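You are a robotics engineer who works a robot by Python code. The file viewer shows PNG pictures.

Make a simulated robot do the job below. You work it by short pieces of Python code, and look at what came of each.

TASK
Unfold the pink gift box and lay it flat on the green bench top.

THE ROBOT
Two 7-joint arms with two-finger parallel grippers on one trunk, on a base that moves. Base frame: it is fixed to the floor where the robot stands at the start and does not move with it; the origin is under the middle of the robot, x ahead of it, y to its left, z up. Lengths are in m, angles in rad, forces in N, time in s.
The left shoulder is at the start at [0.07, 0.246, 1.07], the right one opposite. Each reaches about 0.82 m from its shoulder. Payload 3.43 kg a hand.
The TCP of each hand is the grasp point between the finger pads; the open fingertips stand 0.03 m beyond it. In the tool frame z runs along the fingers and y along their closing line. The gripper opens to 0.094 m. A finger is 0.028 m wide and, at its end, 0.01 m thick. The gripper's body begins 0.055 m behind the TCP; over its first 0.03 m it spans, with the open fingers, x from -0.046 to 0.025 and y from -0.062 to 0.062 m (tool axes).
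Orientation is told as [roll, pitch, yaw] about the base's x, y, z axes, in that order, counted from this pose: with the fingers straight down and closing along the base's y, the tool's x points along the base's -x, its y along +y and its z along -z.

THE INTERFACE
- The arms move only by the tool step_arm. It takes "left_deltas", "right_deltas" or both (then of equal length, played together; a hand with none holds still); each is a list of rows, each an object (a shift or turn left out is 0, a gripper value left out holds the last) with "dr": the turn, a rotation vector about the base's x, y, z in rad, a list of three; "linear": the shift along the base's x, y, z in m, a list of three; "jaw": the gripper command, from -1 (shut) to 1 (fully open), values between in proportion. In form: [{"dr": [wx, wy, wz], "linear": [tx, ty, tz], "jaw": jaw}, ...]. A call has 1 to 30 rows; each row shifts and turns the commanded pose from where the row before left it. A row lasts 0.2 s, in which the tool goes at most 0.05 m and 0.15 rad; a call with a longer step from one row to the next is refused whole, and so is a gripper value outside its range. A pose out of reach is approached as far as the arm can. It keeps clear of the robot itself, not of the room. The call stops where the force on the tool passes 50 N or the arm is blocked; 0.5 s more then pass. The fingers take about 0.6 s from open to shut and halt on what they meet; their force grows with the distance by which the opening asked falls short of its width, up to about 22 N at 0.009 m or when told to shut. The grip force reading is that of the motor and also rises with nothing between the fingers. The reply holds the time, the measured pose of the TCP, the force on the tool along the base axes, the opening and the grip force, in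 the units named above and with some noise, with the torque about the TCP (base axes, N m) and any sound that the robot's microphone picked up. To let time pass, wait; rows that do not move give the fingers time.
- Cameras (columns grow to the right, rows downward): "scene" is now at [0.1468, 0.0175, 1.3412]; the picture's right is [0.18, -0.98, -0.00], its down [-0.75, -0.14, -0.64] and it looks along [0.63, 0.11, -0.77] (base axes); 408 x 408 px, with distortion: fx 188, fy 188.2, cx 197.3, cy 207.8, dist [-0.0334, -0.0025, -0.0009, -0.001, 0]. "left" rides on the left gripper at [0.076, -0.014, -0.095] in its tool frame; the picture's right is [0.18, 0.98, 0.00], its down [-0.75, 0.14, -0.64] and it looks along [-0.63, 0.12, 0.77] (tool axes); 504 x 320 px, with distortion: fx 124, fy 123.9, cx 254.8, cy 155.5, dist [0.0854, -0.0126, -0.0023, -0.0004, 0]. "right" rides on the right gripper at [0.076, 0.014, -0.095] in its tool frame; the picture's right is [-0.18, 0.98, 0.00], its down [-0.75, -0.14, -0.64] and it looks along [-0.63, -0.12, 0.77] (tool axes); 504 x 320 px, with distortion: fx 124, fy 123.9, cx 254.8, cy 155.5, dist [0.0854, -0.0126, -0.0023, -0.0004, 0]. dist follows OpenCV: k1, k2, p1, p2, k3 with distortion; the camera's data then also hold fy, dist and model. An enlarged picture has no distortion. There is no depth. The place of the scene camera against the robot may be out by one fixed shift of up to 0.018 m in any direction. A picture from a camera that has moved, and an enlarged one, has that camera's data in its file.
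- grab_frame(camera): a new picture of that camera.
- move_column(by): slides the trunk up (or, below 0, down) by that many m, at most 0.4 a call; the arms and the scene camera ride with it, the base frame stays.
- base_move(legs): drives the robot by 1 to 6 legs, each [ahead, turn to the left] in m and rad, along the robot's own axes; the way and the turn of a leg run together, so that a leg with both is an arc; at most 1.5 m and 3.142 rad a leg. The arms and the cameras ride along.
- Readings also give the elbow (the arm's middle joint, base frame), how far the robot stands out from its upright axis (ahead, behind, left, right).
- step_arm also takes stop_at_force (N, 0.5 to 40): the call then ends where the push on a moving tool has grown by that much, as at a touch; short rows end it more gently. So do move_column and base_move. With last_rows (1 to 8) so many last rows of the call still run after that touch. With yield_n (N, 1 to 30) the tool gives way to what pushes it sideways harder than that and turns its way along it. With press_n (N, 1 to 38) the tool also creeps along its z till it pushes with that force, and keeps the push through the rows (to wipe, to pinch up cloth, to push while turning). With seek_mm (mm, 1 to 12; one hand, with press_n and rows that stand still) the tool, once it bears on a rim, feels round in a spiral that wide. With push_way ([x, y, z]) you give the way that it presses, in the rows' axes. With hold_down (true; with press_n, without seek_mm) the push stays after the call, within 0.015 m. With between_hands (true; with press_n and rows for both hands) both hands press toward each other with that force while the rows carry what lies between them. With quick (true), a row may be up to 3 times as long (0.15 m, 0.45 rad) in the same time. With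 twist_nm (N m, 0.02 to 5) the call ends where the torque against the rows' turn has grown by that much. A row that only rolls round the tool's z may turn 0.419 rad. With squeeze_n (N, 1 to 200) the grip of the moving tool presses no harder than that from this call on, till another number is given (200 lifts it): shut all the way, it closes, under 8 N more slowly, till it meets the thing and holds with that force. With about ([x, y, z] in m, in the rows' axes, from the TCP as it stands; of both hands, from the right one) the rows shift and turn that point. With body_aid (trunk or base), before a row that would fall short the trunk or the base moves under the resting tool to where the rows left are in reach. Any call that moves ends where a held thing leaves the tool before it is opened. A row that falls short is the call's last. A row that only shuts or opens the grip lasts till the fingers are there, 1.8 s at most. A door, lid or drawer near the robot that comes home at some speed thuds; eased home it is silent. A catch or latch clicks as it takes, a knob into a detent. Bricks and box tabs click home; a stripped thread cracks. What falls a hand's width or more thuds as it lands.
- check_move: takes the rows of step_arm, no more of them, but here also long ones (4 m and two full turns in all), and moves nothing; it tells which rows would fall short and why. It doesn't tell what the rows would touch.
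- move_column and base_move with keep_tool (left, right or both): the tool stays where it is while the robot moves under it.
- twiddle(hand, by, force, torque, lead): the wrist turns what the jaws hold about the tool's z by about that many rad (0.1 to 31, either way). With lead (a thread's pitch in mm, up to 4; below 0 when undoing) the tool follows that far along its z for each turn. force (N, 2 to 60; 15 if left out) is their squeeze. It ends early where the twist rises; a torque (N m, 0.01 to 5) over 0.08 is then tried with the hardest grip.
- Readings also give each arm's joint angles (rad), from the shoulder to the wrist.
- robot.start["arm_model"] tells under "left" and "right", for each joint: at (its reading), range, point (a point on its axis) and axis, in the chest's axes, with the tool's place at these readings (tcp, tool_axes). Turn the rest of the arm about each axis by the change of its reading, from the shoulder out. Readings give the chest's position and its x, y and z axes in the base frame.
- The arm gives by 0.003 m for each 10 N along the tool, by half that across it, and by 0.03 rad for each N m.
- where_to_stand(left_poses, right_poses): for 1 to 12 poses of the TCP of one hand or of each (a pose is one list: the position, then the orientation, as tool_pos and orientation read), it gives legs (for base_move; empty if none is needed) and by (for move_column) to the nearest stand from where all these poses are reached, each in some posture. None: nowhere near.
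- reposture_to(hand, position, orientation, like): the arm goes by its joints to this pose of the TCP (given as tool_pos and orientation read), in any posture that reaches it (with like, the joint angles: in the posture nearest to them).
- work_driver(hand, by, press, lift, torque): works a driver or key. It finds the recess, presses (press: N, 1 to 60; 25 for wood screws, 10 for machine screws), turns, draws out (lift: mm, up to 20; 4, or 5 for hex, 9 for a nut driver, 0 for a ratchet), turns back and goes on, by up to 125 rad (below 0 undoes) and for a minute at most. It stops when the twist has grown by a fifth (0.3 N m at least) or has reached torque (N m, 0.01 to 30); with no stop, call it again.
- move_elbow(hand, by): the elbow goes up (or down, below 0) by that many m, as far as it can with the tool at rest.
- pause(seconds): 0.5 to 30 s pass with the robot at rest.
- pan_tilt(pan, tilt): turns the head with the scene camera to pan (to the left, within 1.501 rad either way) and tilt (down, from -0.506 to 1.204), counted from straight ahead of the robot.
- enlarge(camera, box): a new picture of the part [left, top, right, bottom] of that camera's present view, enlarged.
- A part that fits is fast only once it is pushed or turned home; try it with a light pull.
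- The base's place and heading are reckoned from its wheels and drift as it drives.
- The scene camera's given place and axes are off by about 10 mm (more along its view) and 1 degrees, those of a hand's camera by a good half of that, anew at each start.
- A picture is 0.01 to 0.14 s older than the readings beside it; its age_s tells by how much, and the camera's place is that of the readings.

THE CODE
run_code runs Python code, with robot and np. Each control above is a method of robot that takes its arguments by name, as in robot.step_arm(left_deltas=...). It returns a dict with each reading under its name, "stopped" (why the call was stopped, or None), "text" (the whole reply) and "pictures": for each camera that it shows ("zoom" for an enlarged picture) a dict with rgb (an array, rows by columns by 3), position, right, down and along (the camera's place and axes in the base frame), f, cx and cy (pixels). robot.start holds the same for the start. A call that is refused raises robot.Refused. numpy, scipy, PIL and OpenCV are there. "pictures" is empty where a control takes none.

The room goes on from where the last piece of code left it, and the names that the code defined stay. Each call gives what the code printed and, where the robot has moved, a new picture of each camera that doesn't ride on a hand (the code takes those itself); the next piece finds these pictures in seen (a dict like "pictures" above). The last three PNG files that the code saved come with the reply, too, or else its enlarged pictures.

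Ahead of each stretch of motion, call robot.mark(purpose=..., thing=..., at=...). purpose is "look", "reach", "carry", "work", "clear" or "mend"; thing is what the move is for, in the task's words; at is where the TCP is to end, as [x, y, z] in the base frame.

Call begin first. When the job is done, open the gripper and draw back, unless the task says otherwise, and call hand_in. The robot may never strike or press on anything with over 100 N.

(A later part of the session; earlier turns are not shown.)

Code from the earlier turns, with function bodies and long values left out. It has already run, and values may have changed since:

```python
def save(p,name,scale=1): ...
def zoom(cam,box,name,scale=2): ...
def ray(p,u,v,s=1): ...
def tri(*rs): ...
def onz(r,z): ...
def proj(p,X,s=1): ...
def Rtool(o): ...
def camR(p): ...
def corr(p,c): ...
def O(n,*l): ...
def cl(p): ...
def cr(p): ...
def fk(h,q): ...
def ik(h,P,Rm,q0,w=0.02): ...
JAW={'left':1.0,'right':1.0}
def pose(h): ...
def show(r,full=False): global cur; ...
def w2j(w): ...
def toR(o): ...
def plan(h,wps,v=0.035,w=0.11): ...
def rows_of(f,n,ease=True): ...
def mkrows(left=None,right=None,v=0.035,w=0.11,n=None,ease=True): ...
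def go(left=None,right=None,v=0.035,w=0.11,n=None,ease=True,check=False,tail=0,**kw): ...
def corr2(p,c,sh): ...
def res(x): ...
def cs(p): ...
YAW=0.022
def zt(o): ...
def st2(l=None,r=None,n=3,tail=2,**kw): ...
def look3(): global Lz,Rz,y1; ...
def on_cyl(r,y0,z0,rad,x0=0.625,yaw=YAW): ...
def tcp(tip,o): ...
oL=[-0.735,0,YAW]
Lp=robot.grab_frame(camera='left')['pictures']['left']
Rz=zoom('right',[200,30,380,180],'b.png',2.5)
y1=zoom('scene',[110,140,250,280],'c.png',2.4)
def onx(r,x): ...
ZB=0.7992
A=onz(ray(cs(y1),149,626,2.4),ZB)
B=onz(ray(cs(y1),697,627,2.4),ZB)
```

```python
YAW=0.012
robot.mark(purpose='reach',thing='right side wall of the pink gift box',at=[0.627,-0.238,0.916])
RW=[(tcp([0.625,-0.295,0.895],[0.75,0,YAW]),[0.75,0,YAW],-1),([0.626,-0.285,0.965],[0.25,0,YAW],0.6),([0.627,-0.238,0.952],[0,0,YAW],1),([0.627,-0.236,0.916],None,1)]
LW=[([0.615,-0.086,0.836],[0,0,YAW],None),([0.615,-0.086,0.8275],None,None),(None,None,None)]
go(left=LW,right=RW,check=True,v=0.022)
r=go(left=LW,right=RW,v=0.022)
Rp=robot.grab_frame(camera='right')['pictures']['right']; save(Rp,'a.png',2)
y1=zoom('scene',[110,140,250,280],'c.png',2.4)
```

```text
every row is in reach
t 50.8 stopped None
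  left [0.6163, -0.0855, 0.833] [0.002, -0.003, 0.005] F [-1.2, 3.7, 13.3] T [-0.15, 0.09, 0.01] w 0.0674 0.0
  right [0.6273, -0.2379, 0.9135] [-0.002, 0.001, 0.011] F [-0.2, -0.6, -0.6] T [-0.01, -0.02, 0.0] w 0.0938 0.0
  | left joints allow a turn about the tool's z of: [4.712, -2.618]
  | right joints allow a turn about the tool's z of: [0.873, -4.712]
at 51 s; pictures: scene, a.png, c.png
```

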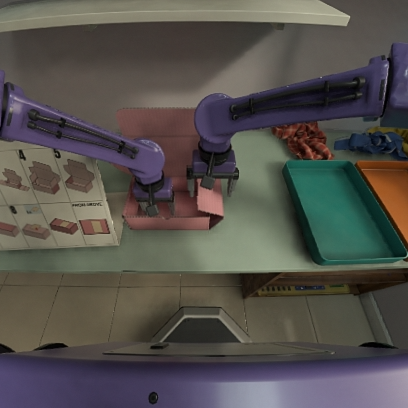

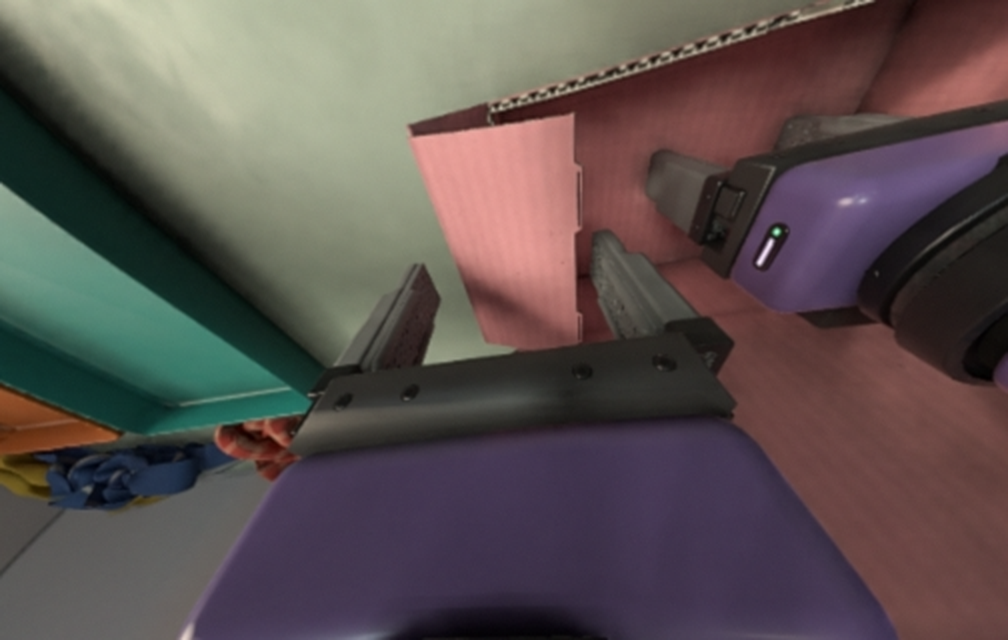

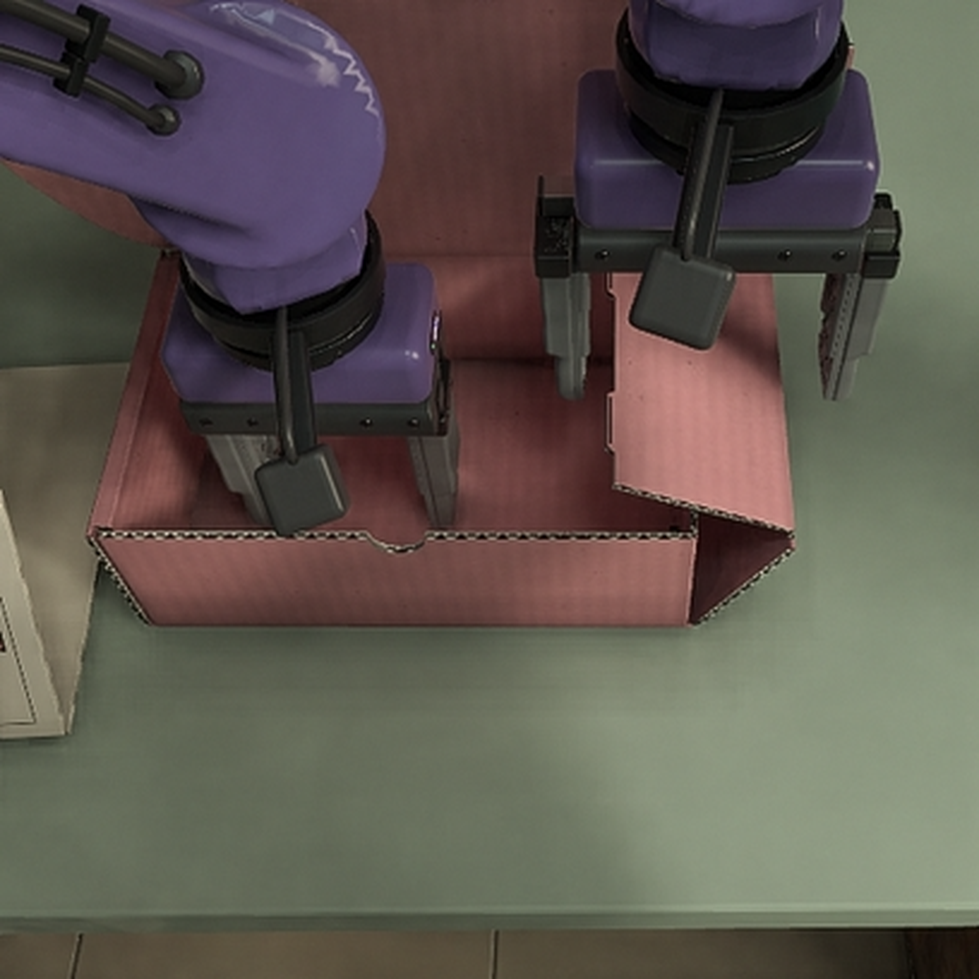

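```python
robot.mark(purpose='work',thing='right side wall of the pink gift box',at=[0.628,-0.402,0.84])
path=[(-0.24,0.890),(-0.28,0.881),(-0.312,0.862),(-0.342,0.840),(-0.356,0.812)]
r=go(right=[([0.628,y-0.047,z+0.03],None,None) for y,z in path],v=0.018)
Rp=robot.grab_frame(camera='right')['pictures']['right']; save(Rp,'a.png',2)
y1=zoom('scene',[170,140,310,280],'c.png',2.4)
```

```text
t 53.4 stopped None
  left [0.6163, -0.0856, 0.833] [0.002, -0.003, 0.005] F [-0.9, 2.5, 13.0] T [-0.14, 0.1, -0.03] w 0.0674 0.1
  right [0.6288, -0.4006, 0.8449] [0.004, -0.003, 0.01] F [0.2, 0.0, 0.2] T [0.06, 0.02, -0.05] w 0.0937 0.4
  | right joints allow a turn about the tool's z of: [2.793, -4.538]
at 53 s; pictures: scene, a.png, c.png
```

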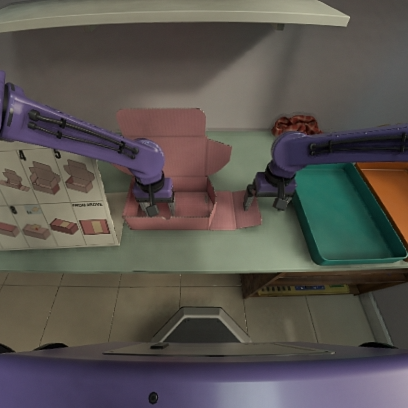

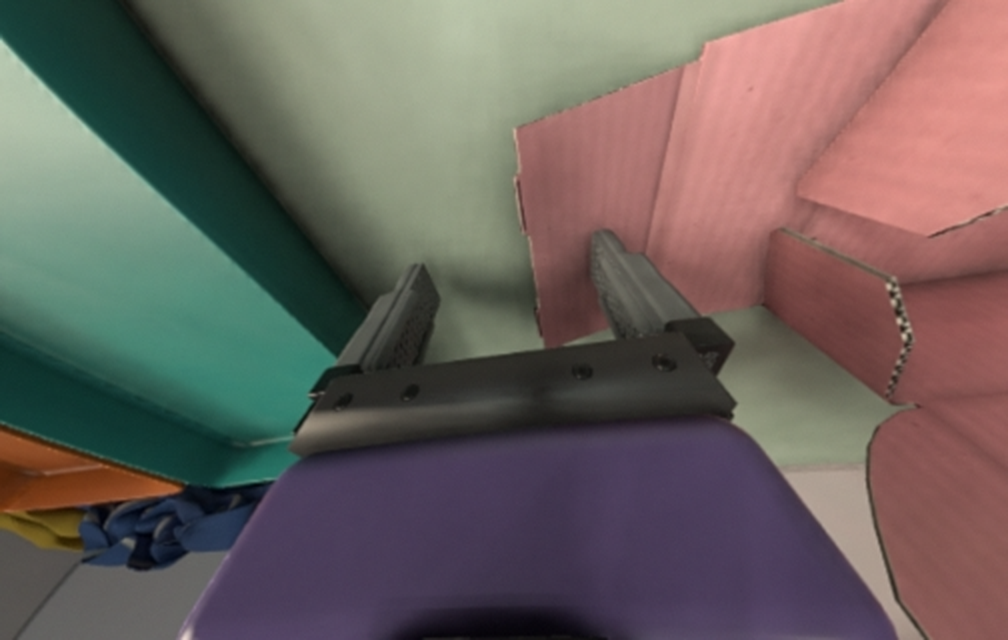

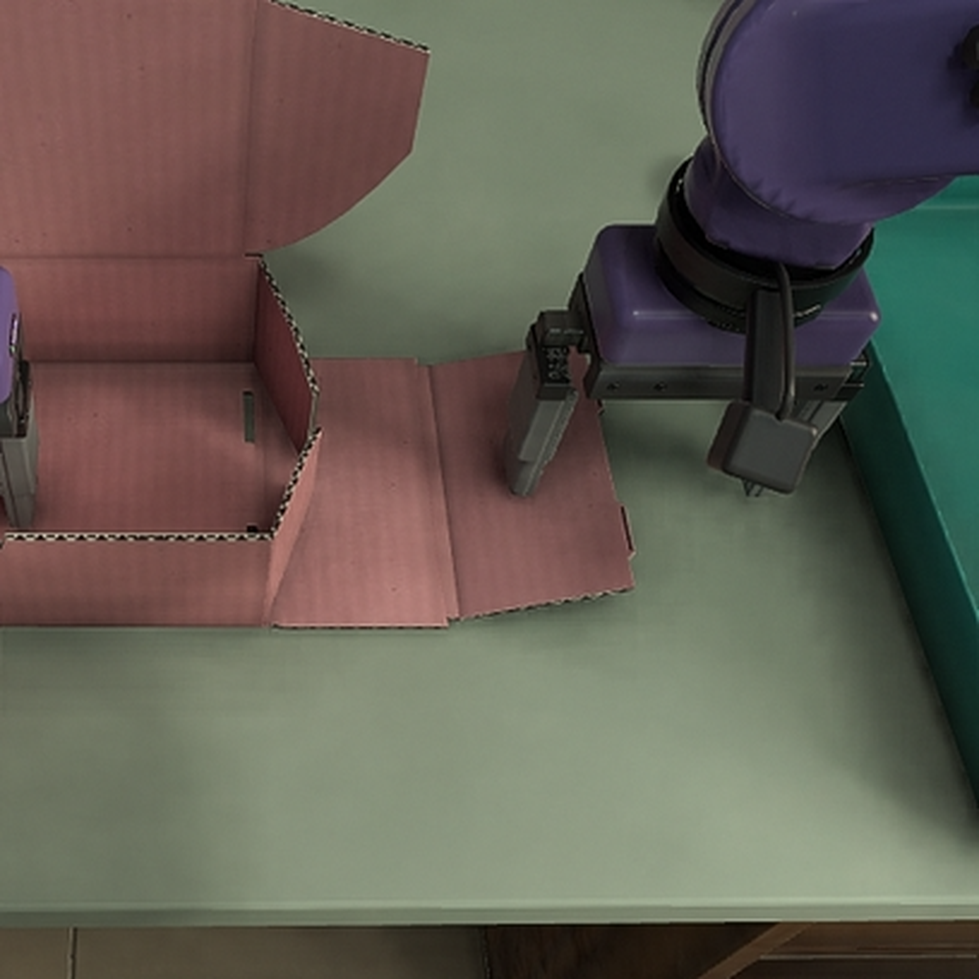

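```python
r=go(right=[([0.628,-0.404,0.8365],None,None),([0.628,-0.404,0.8285],None,None)],n=4,tail=3)
y1=zoom('scene',[190,170,290,270],'b.png',2.4)
robot.mark(purpose='clear',thing='right side wall of the pink gift box',at=[0.628,-0.41,0.90])
r=go(right=[([0.628,-0.41,0.90],None,None)],v=0.025)
Rp=robot.grab_frame(camera='right')['pictures']['right']; save(Rp,'a.png',2)
y1=zoom('scene',[190,170,290,270],'c.png',2.4)
```

```text
t 54.8 stopped None
  left [0.6162, -0.0856, 0.833] [0.002, -0.005, 0.005] F [-0.1, 2.3, 14.9] T [-0.16, 0.12, -0.02] w 0.0675 0.0
  right [0.6278, -0.4059, 0.8336] [0.009, -0.005, 0.01] F [1.4, 0.5, 7.1] T [0.32, 0.01, -0.05] w 0.0939 0.0
  | right joints allow a turn about the tool's z of: [2.967, -4.538]
t 56.1 stopped None
  left [0.6163, -0.0856, 0.833] [0.002, -0.003, 0.005] F [-1.3, 2.1, 13.6] T [-0.16, 0.11, 0.0] w 0.0675 0.1
  right [0.6311, -0.4086, 0.8949] [0.002, -0.004, 0.012] F [0.0, -0.3, 0.3] T [0.02, 0.0, 0.01] w 0.0939 0.1
  | right joints allow a turn about the tool's z of: [2.793, -4.712]
at 56 s; pictures: scene, b.png, a.png, c.png
```

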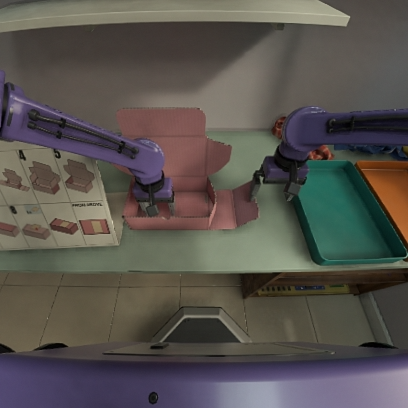

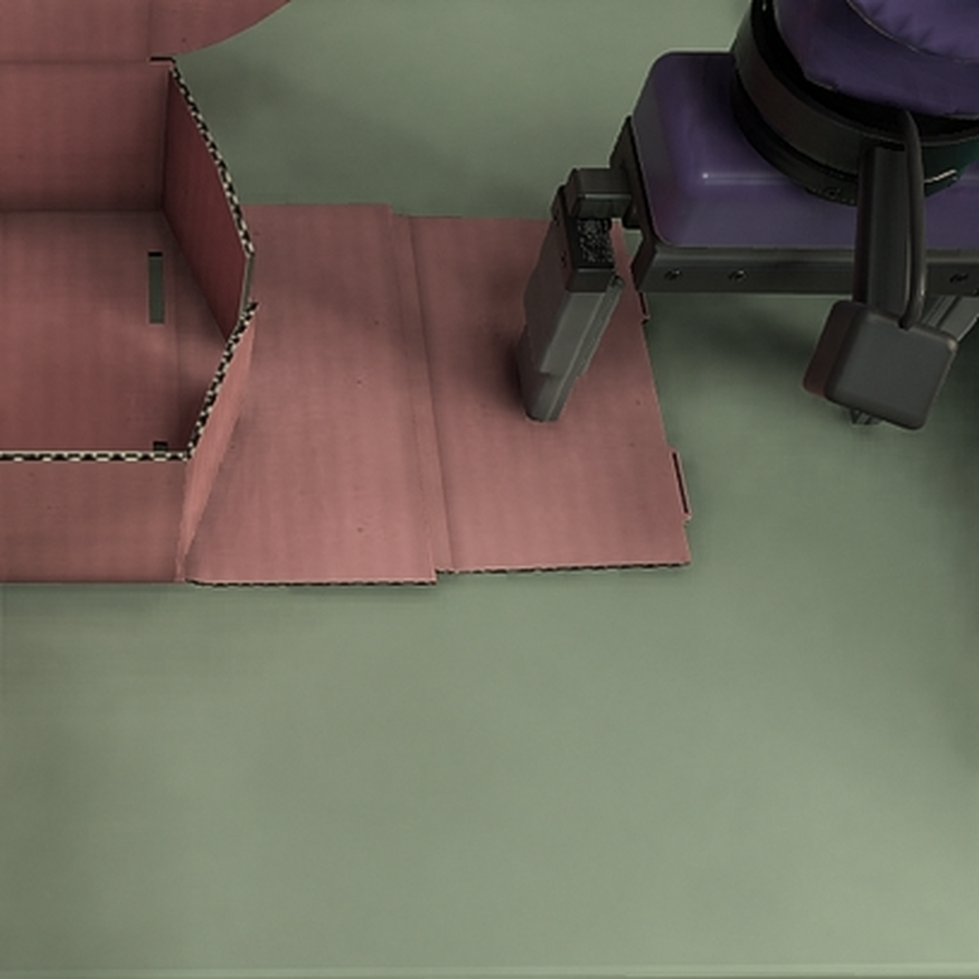

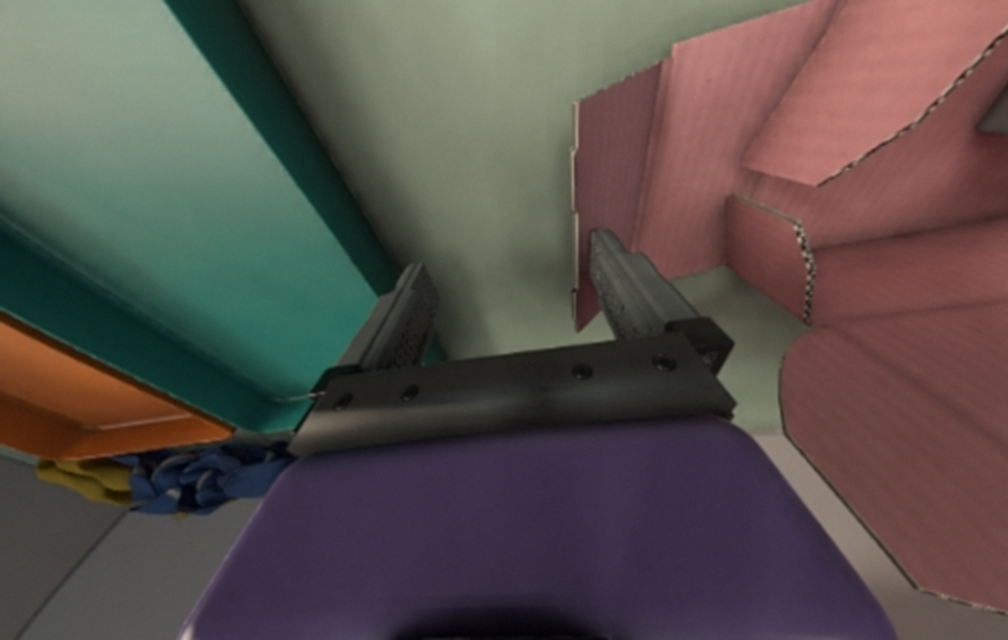

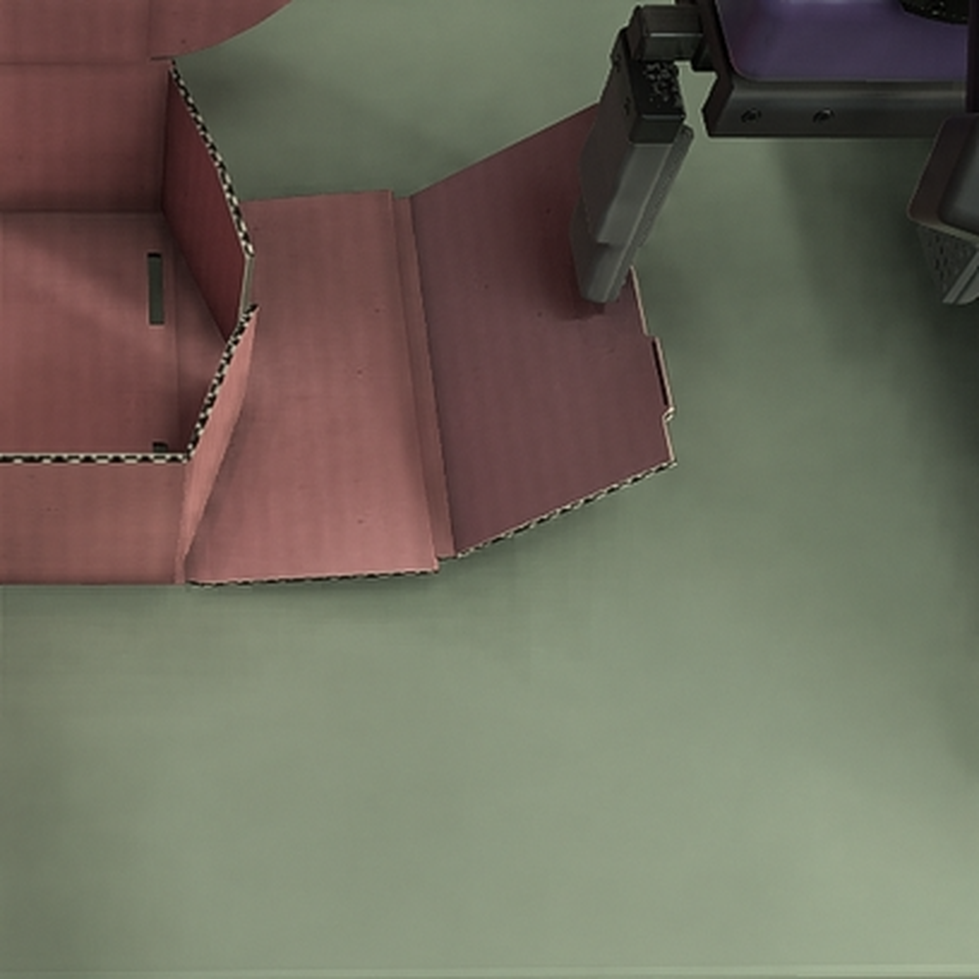

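```python
Rz=zoom('right',[270,0,420,170],'a.png',2.5)
pts={}
for n,(u,v) in dict(base=(190,582),top=(437,571),spine0=(434,558),spine=(457,556),edge=(674,463)).items():
    pts[n]=onx(ray(cs(y1),u,v,2.4),0.5565+(0.0015 if n in('base','top') else 0.0065)); print(n,pts[n])
print(tri(ray(cs(y1),674,463,2.4),ray(cr(Rp),575,103,2)),tri(ray(cs(y1),437,571,2.4),ray(cr(Rp),672,44,2)),tri(ray(cs(y1),457,556,2.4),ray(cr(Rp),661,62,2)))
def ang(a,b): return np.degrees(np.arctan2(b[2]-a[2],abs(b[1]-a[1])))
print(ang(pts['base'],pts['top']),ang(pts['spine0'],pts['spine']),ang(pts['spine'],pts['edge']))
```

```text
base [ 0.558  -0.2381  0.7966]
top [ 0.558  -0.3127  0.8058]
spine0 [ 0.563  -0.3124  0.8047]
spine [ 0.563  -0.3192  0.8061]
edge [ 0.563  -0.3696  0.8631]
(array([ 0.5634, -0.3704,  0.8618]), [0.0005, 0.0005]) (array([ 0.5557, -0.3128,  0.8081]), [0.0011, 0.0011]) (array([ 0.5602, -0.3182,  0.8109]), [0.0003, 0.0003])
7.03046894377498 11.633633998941031 48.51654749633543
at 56 s; pictures: a.png
```

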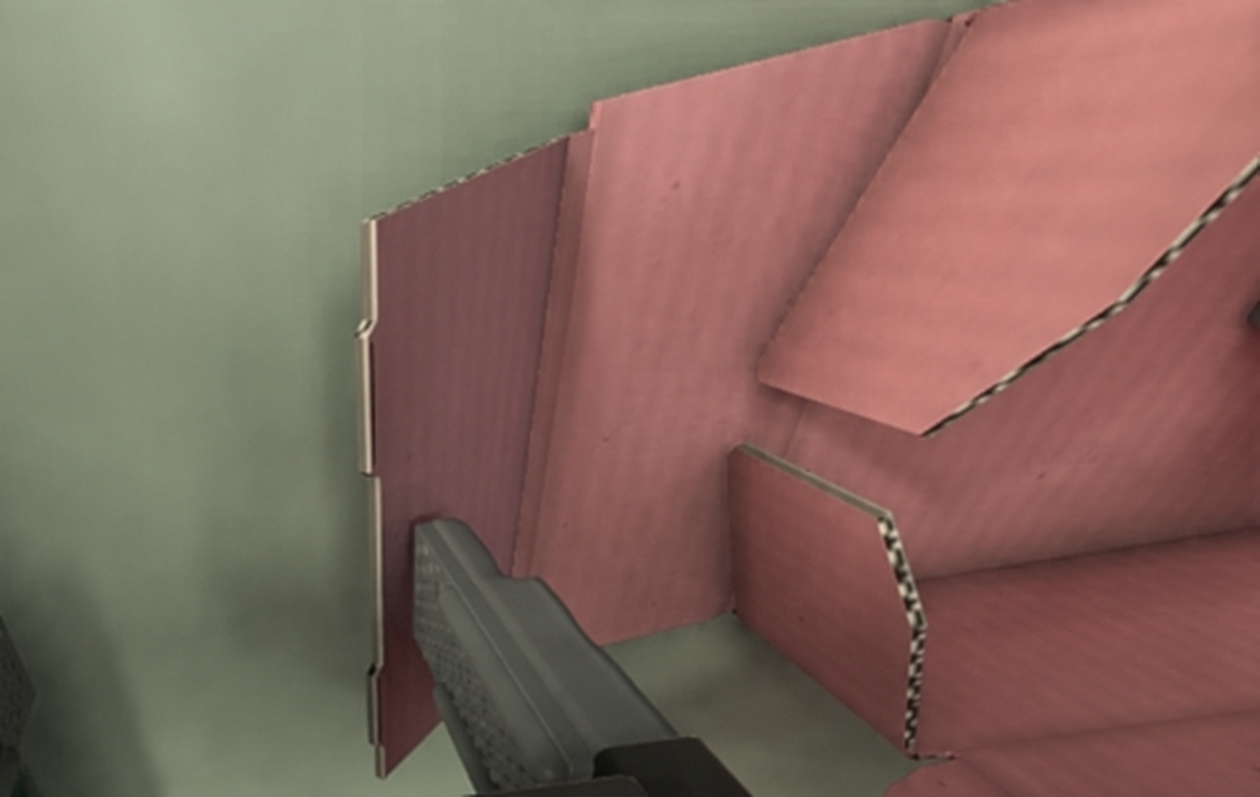

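```python
o1=[0.73,0,YAW]
robot.mark(purpose='reach',thing='right inner wall of the pink gift box',at=[float(a) for a in tcp([0.629,-0.3485,0.8405],o1)])
RW=[(tcp([0.629,-0.390,0.880],[0.5,0,YAW]),[0.5,0,YAW],0.1),(tcp([0.629,-0.376,0.871],o1),o1,-0.35),(tcp([0.629,-0.3485,0.8405],o1),o1,-0.5)]
r=go(right=RW,v=0.018)
r=robot.step_arm(right_deltas=[{'jaw':-1}],squeeze_n=12); JAW['right']=-1; show(r)
Rp=robot.grab_frame(camera='right')['pictures']['right']; save(Rp,'a.png',2)
y1=zoom('scene',[190,170,290,270],'c.png',2.4)
def flap_pose(beta,gam,s,O=(-0.2375,0.8005),sg=-1,x=0.629,yaw=None):
    b,g=np.radians([beta,gam]); m=(b+g)/2
    y=O[0]+sg*(0.0735*np.cos(b)+0.007*np.cos(m)+s*np.cos(g)); z=O[1]+0.0735*np.sin(b)+0.007*np.sin(m)+s*np.sin(g)
    o=[-sg*(np.pi/2-g),0,YAW if yaw is None else yaw]
    return tcp([x,y,z],o),o
print(flap_pose(7,48,0.043),pose('right')[0])
go(right=[flap_pose(b,g,0.043)+(None,) for b,g in[(25,45),(45,40),(65,32),(85,22)]],check=True,v=0.015)
```

```text
t 58.3 stopped None
  left [0.6163, -0.0856, 0.833] [0.002, -0.003, 0.005] F [-0.9, 3.0, 14.2] T [-0.15, 0.09, 0.01] w 0.0675 0.0
  right [0.6276, -0.3687, 0.8612] [0.729, -0.001, 0.016] F [0.1, 0.4, 0.1] T [-0.03, -0.03, -0.01] w 0.0229 0.0
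  | right joints allow a turn about the tool's z of: [3.491, -4.014]
t 59.5 stopped None
  left [0.6163, -0.0856, 0.833] [0.002, -0.003, 0.005] F [-0.9, 3.1, 14.0] T [-0.17, 0.12, -0.06] w 0.0675 0.0
  right [0.6279, -0.3685, 0.8616] [0.729, 0.0, 0.018] F [0.9, 1.4, -0.1] T [0.07, 0.08, 0.03] w 0.007 12.2
  | right joints allow a turn about the tool's z of: [3.491, -4.014]
(array([ 0.6292, -0.3655,  0.8669]), [np.float64(0.7330382858376183), 0, 0.012]) [ 0.6279 -0.3685  0.8616]
every row is in reach
at 60 s; pictures: scene, a.png, c.png
```

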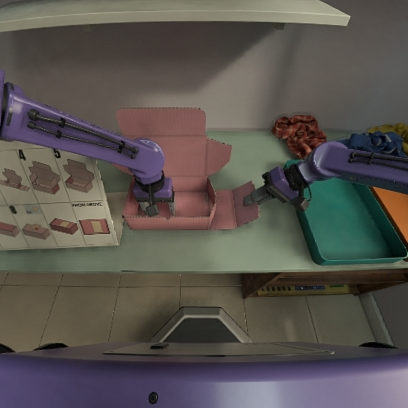

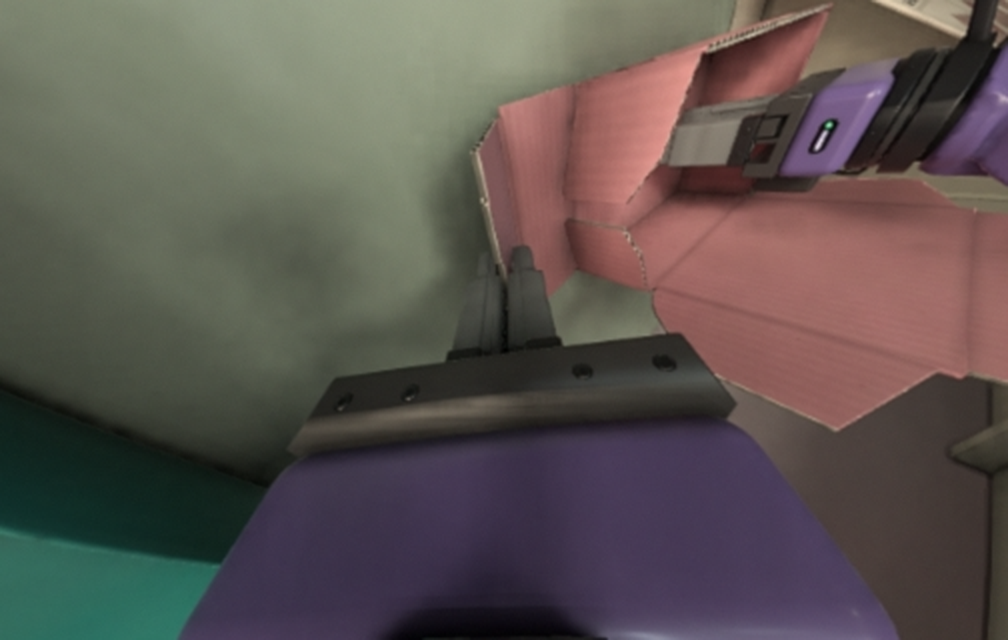

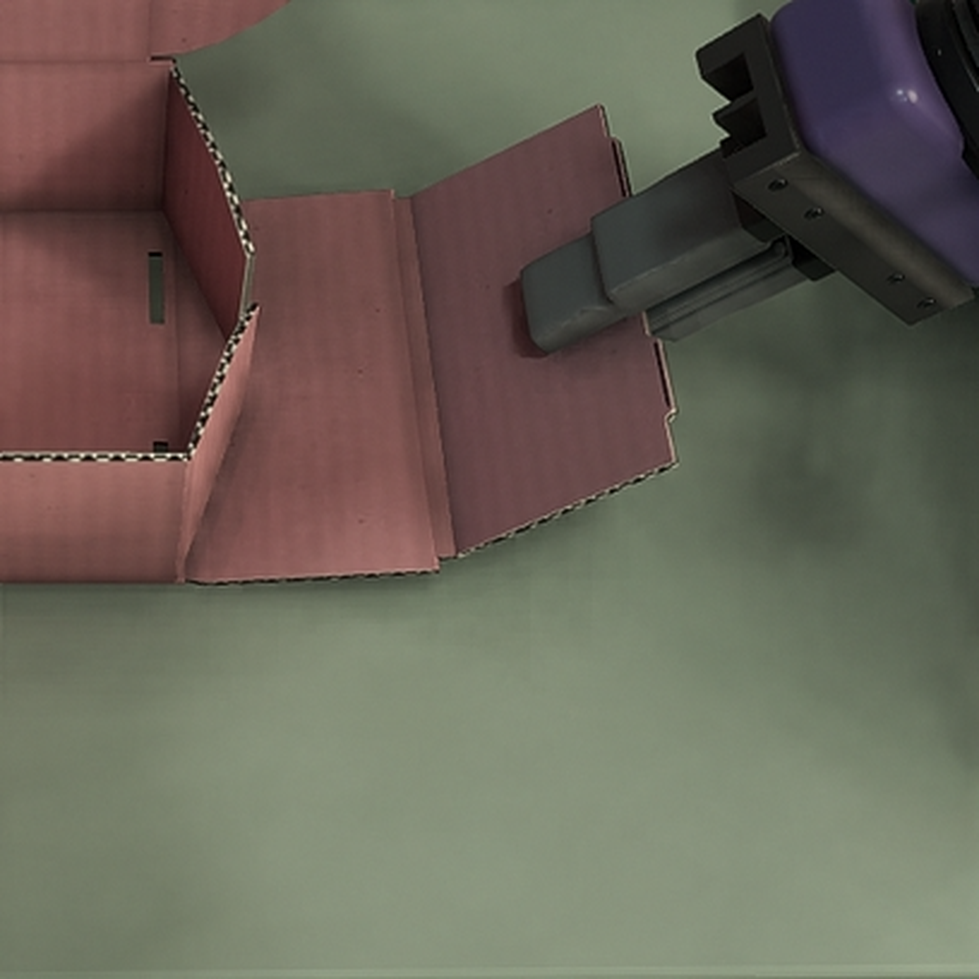

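```python
Rz=zoom('right',[212,110,296,180],'a.png',2.5)
g=robot.grab_frame(camera='right'); print(g['text'])
```

```text
taken
at 60 s; pictures: a.png
```

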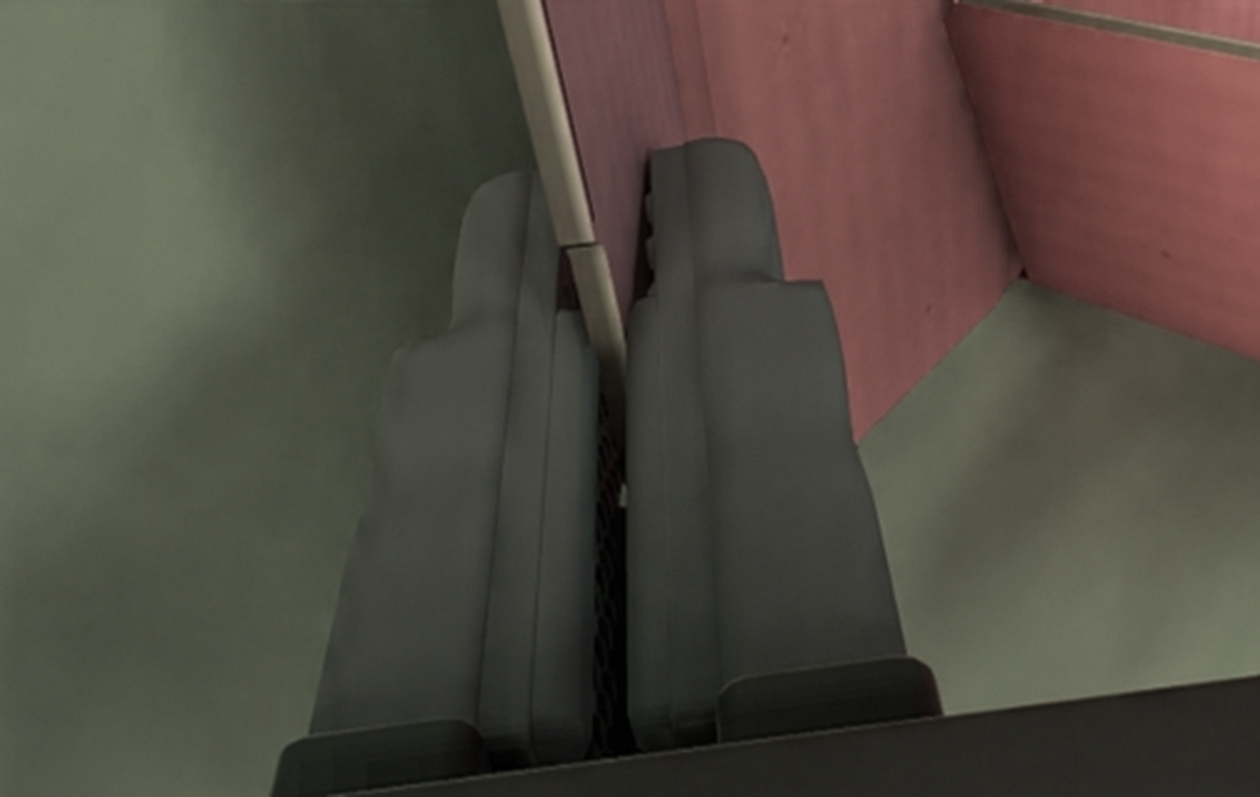

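```python
def flap_pose(beta,gam,s,O,sg=-1,x=0.628,yaw=None):
    b,g=np.radians([beta,gam]); m=(b+g)/2
    y=O[0]+sg*(0.0742*np.cos(b)+0.0068*np.cos(m)+s*np.cos(g)); z=O[1]+0.0742*np.sin(b)+0.0068*np.sin(m)+s*np.sin(g)
    o=[-sg*(np.pi/2-g),0,YAW if yaw is None else yaw]
    return tcp([x,y,z],o),o
O_R=(-0.2372,0.8003)
W=[flap_pose(b,g,0.045,O_R)+(None,) for b,g in[(20,45),(40,40),(60,33),(72,24)]]
robot.mark(purpose='work',thing='right side wall of the pink gift box',at=[float(a) for a in W[-1][0]])
r=go(right=W,v=0.012,tail=3)
Rp=robot.grab_frame(camera='right')['pictures']['right']; save(Rp,'a.png',2)
y1=zoom('scene',[190,160,300,270],'c.png',2.4)
```

```text
t 61.6 stopped None
  left [0.6161, -0.0877, 0.8326] [0.004, -0.006, 0.006] F [1.4, 2.6, 14.4] T [-0.18, 0.07, 0.02] w 0.0673 0.1
  right [0.6278, -0.3365, 0.9071] [1.133, 0.001, 0.011] F [0.0, -5.3, -3.5] T [-0.47, -0.05, 0.06] w 0.0254 13.2
  | right joints allow a turn about the tool's z of: [3.491, -3.84]
at 63 s; pictures: scene, a.png, c.png
```

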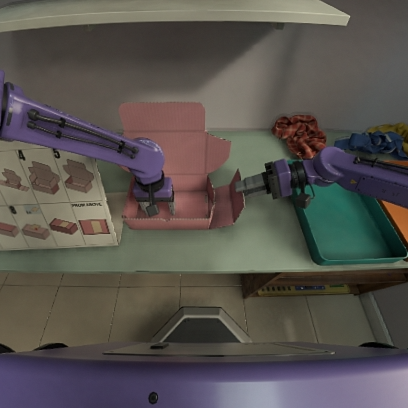

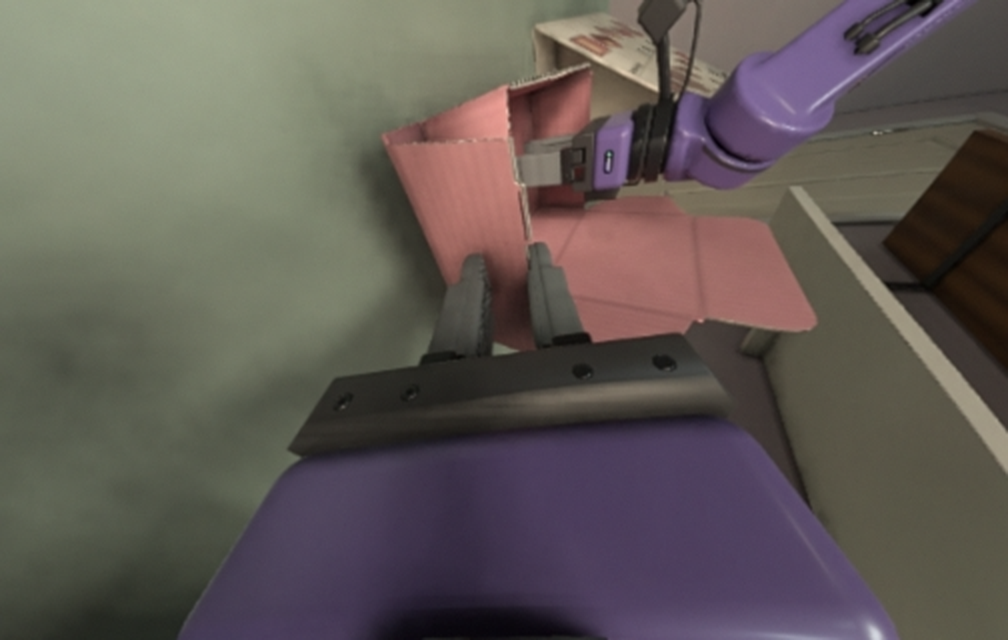

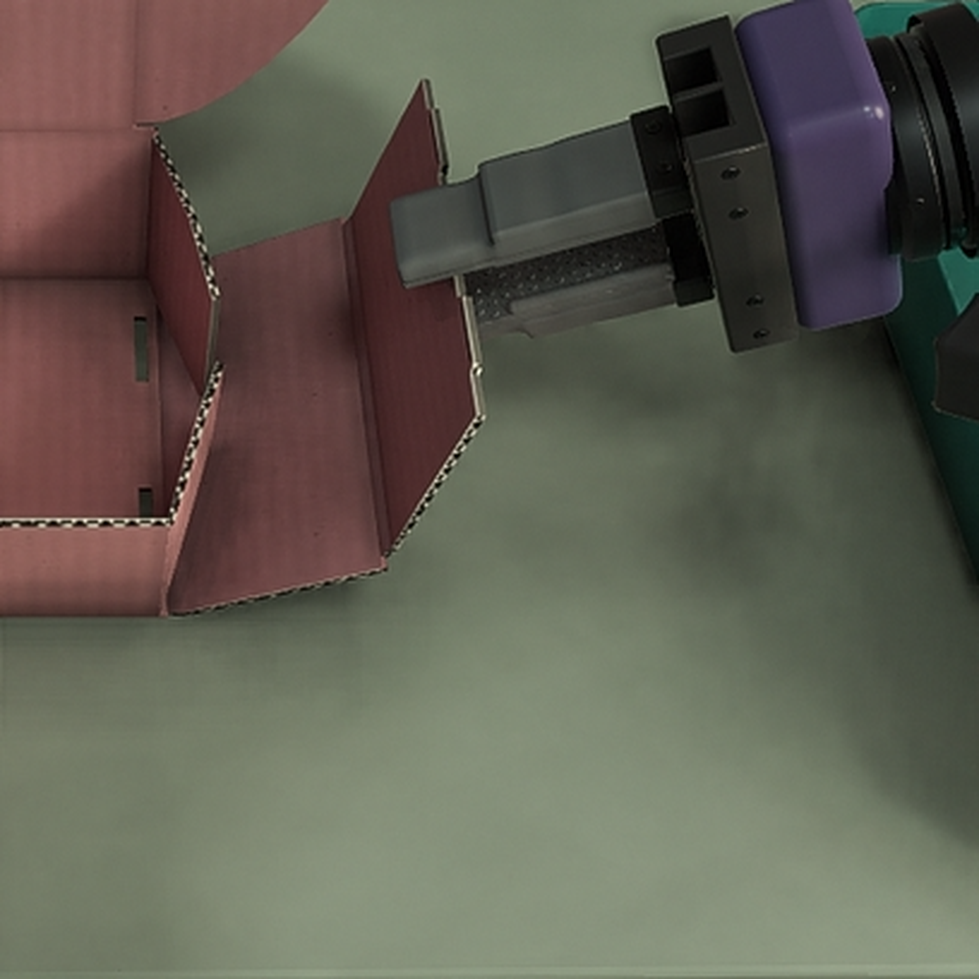

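```python
robot.mark(purpose='mend',thing='right side wall of the pink gift box',at=[0.62,-0.37,0.94])
P,R=pose('right'); JAW['right']=-0.4
r=go(right=[(P+[0,-0.012,-0.004],None,0.0),(P+[0,-0.042,0.018],[0.95,0,YAW],0.0),([0.62,-0.365,0.95],[0.6,0,YAW],-0.6)],v=0.02,squeeze_n=200)
y1=zoom('scene',[150,140,280,270],'c.png',2.4)
Rp=robot.grab_frame(camera='right')['pictures']['right']; save(Rp,'a.png',2)
```

```text
t 65.3 stopped None
  left [0.6161, -0.0876, 0.8326] [0.004, -0.006, 0.006] F [0.9, 0.9, 13.6] T [-0.11, 0.08, 0.02] w 0.0674 0.1
  right [0.6206, -0.3595, 0.9486] [0.62, 0.0, 0.005] F [-0.9, 0.0, 0.0] T [0.01, 0.01, 0.01] w 0.0186 0.2
  | right joints allow a turn about the tool's z of: [3.142, -4.363]
at 65 s; pictures: scene, c.png, a.png
```

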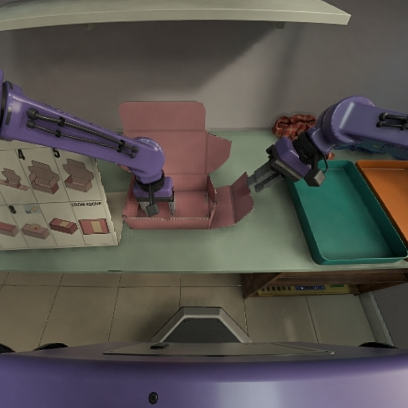

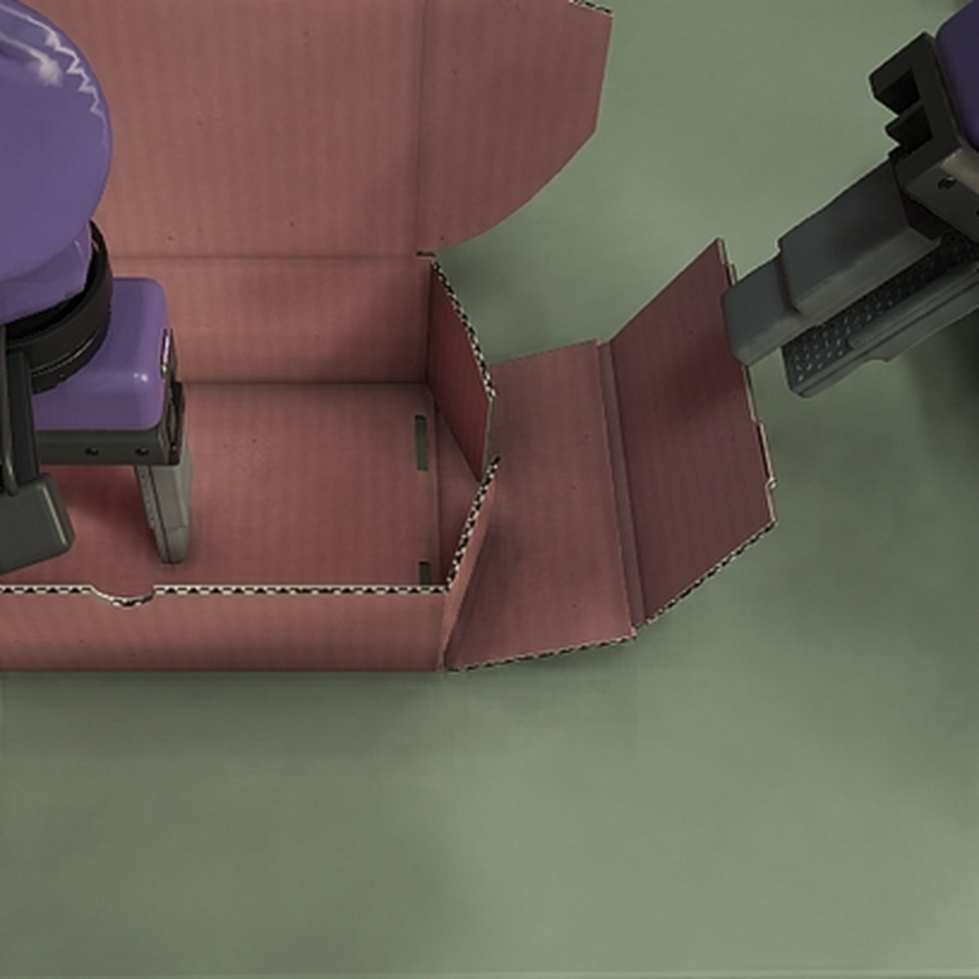

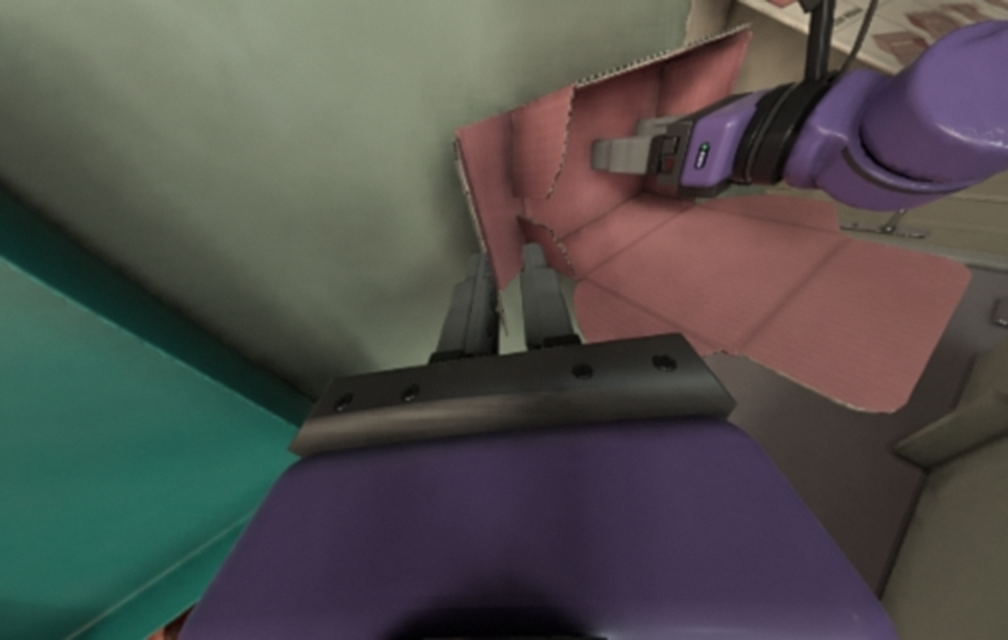

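```python
Rz=zoom('right',[215,30,335,160],'a.png',2.5)
S1=robot.grab_frame(camera='scene')['pictures']['scene']
print('frontTopR',tri(ray(cs(y1),448,589,2.4),ray(cr(Rp),574,85,2)))
print('front ear tip top',tri(ray(cs(y1),497,459,2.4),ray(cr(Rp),548,197,2)))
print('edge',tri(ray(cs(y1),773,522,2.4),ray(cr(Rp),455,139,2)))
print('lid flap tip',tri(ray(cs(y1),611,13,2.4),ray(cr(Rp),683,352,2)))
print('lid TR',tri(ray(cs(S1),205,130),ray(cr(Rp),748,355,2)))
print('back top R',onz(ray(cs(y1),432,256,2.4),0.873),'floor BR',onz(ray(cs(y1),427,383,2.4),0.802),'FBR',onz(ray(cs(y1),443,669,2.4),0.7995))
print('back ear',onz(ray(cs(y1),492,398,2.4),0.86),onz(ray(cs(y1),480,478,2.4),0.81))
```

```text
frontTopR (array([ 0.5495, -0.2349,  0.8738]), [0.0016, 0.0016])
front ear tip top (array([ 0.6133, -0.2552,  0.8632]), [0.0012, 0.0012])
edge (array([ 0.5565, -0.3431,  0.9048]), [0.0039, 0.0039])
lid flap tip (array([ 0.6837, -0.2807,  1.0054]), [0.0057, 0.0057])
lid TR (array([ 0.7171, -0.2191,  1.0196]), [0.0004, 0.0004])
back top R [ 0.7104 -0.2314  0.873 ] floor BR [ 0.7003 -0.2321  0.802 ] FBR [ 0.5578 -0.2364  0.7995]
back ear [ 0.6467 -0.2546  0.86  ] [ 0.6429 -0.2534  0.81  ]
at 65 s; pictures: a.png
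```

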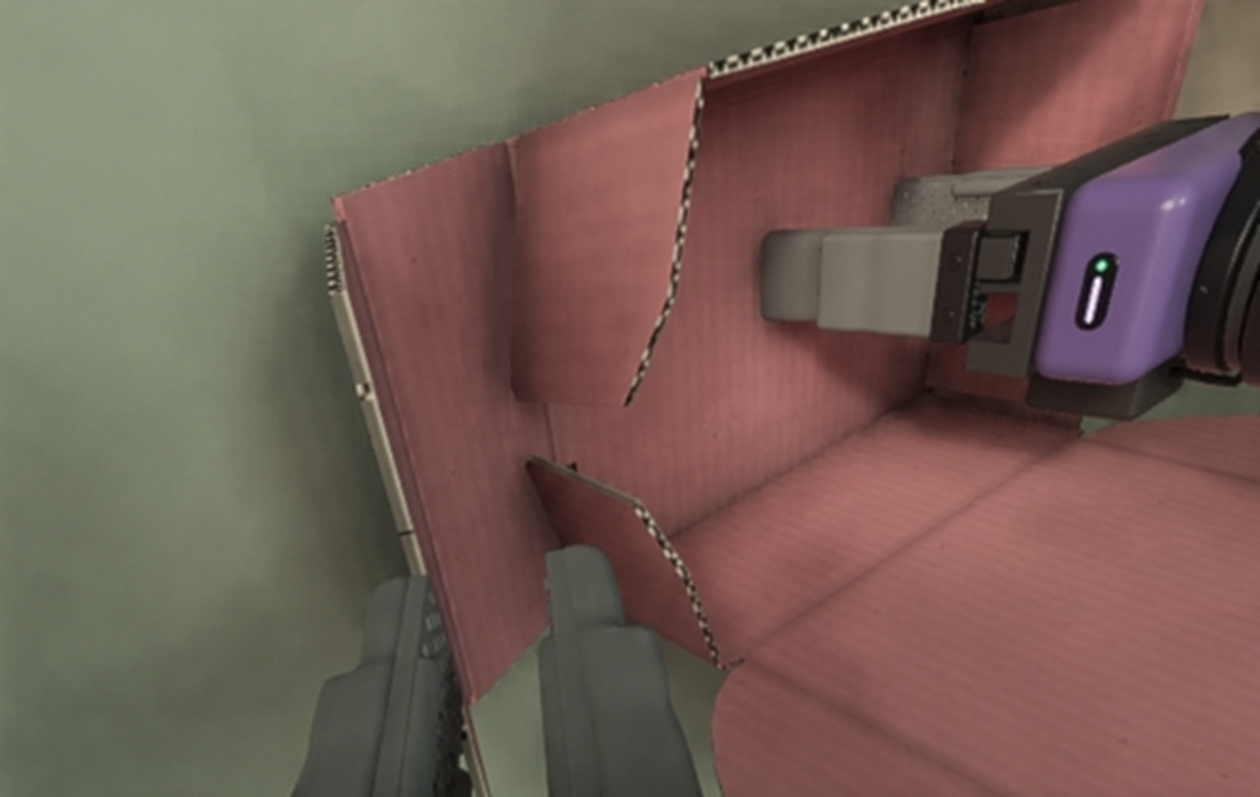

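```python
o0=[0,0,YAW]
robot.mark(purpose='reach',thing='front right ear of the pink gift box',at=[0.598,-0.221,0.870])
r=go(right=[([0.61,-0.27,0.945],[0.2,0,YAW],-1),([0.598,-0.222,0.915],o0,-1),([0.598,-0.221,0.870],o0,-1)],v=0.028)
robot.mark(purpose='work',thing='front right ear of the pink gift box',at=[0.540,-0.279,0.870])
r=go(right=[([x,y,0.870],None,None) for x,y in[(0.594,-0.250),(0.584,-0.2665),(0.568,-0.277),(0.555,-0.281),(0.540,-0.279)]],v=0.008,ease=False,stop_at_force=6)
y1=zoom('scene',[150,140,280,270],'c.png',2.4)
Rp=robot.grab_frame(camera='right')['pictures']['right']; save(Rp,'a.png',2)
```

```text
t 67.4 stopped None
  left [0.6161, -0.0876, 0.8326] [0.002, -0.006, 0.006] F [0.9, 0.5, 13.6] T [-0.1, 0.07, 0.01] w 0.0674 0.1
  right [0.5972, -0.2201, 0.8687] [-0.002, 0.006, 0.012] F [0.5, -1.1, -0.7] T [-0.03, -0.02, 0.0] w 0.0001 17.1
  | right joints allow a turn about the tool's z of: [1.222, -4.363]
t 71.8 stopped None
  left [0.616, -0.0876, 0.8326] [0.002, -0.006, 0.006] F [0.8, 0.7, 14.6] T [-0.12, 0.09, -0.04] w 0.0678 0.1
  right [0.5391, -0.2812, 0.8718] [0.0, 0.004, 0.011] F [0.9, -0.6, -0.2] T [-0.01, -0.02, 0.01] w 0.0001 16.8
  | right joints allow a turn about the tool's z of: [2.443, -5.585]
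at 72 s; pictures: scene, c.png, a.png
```

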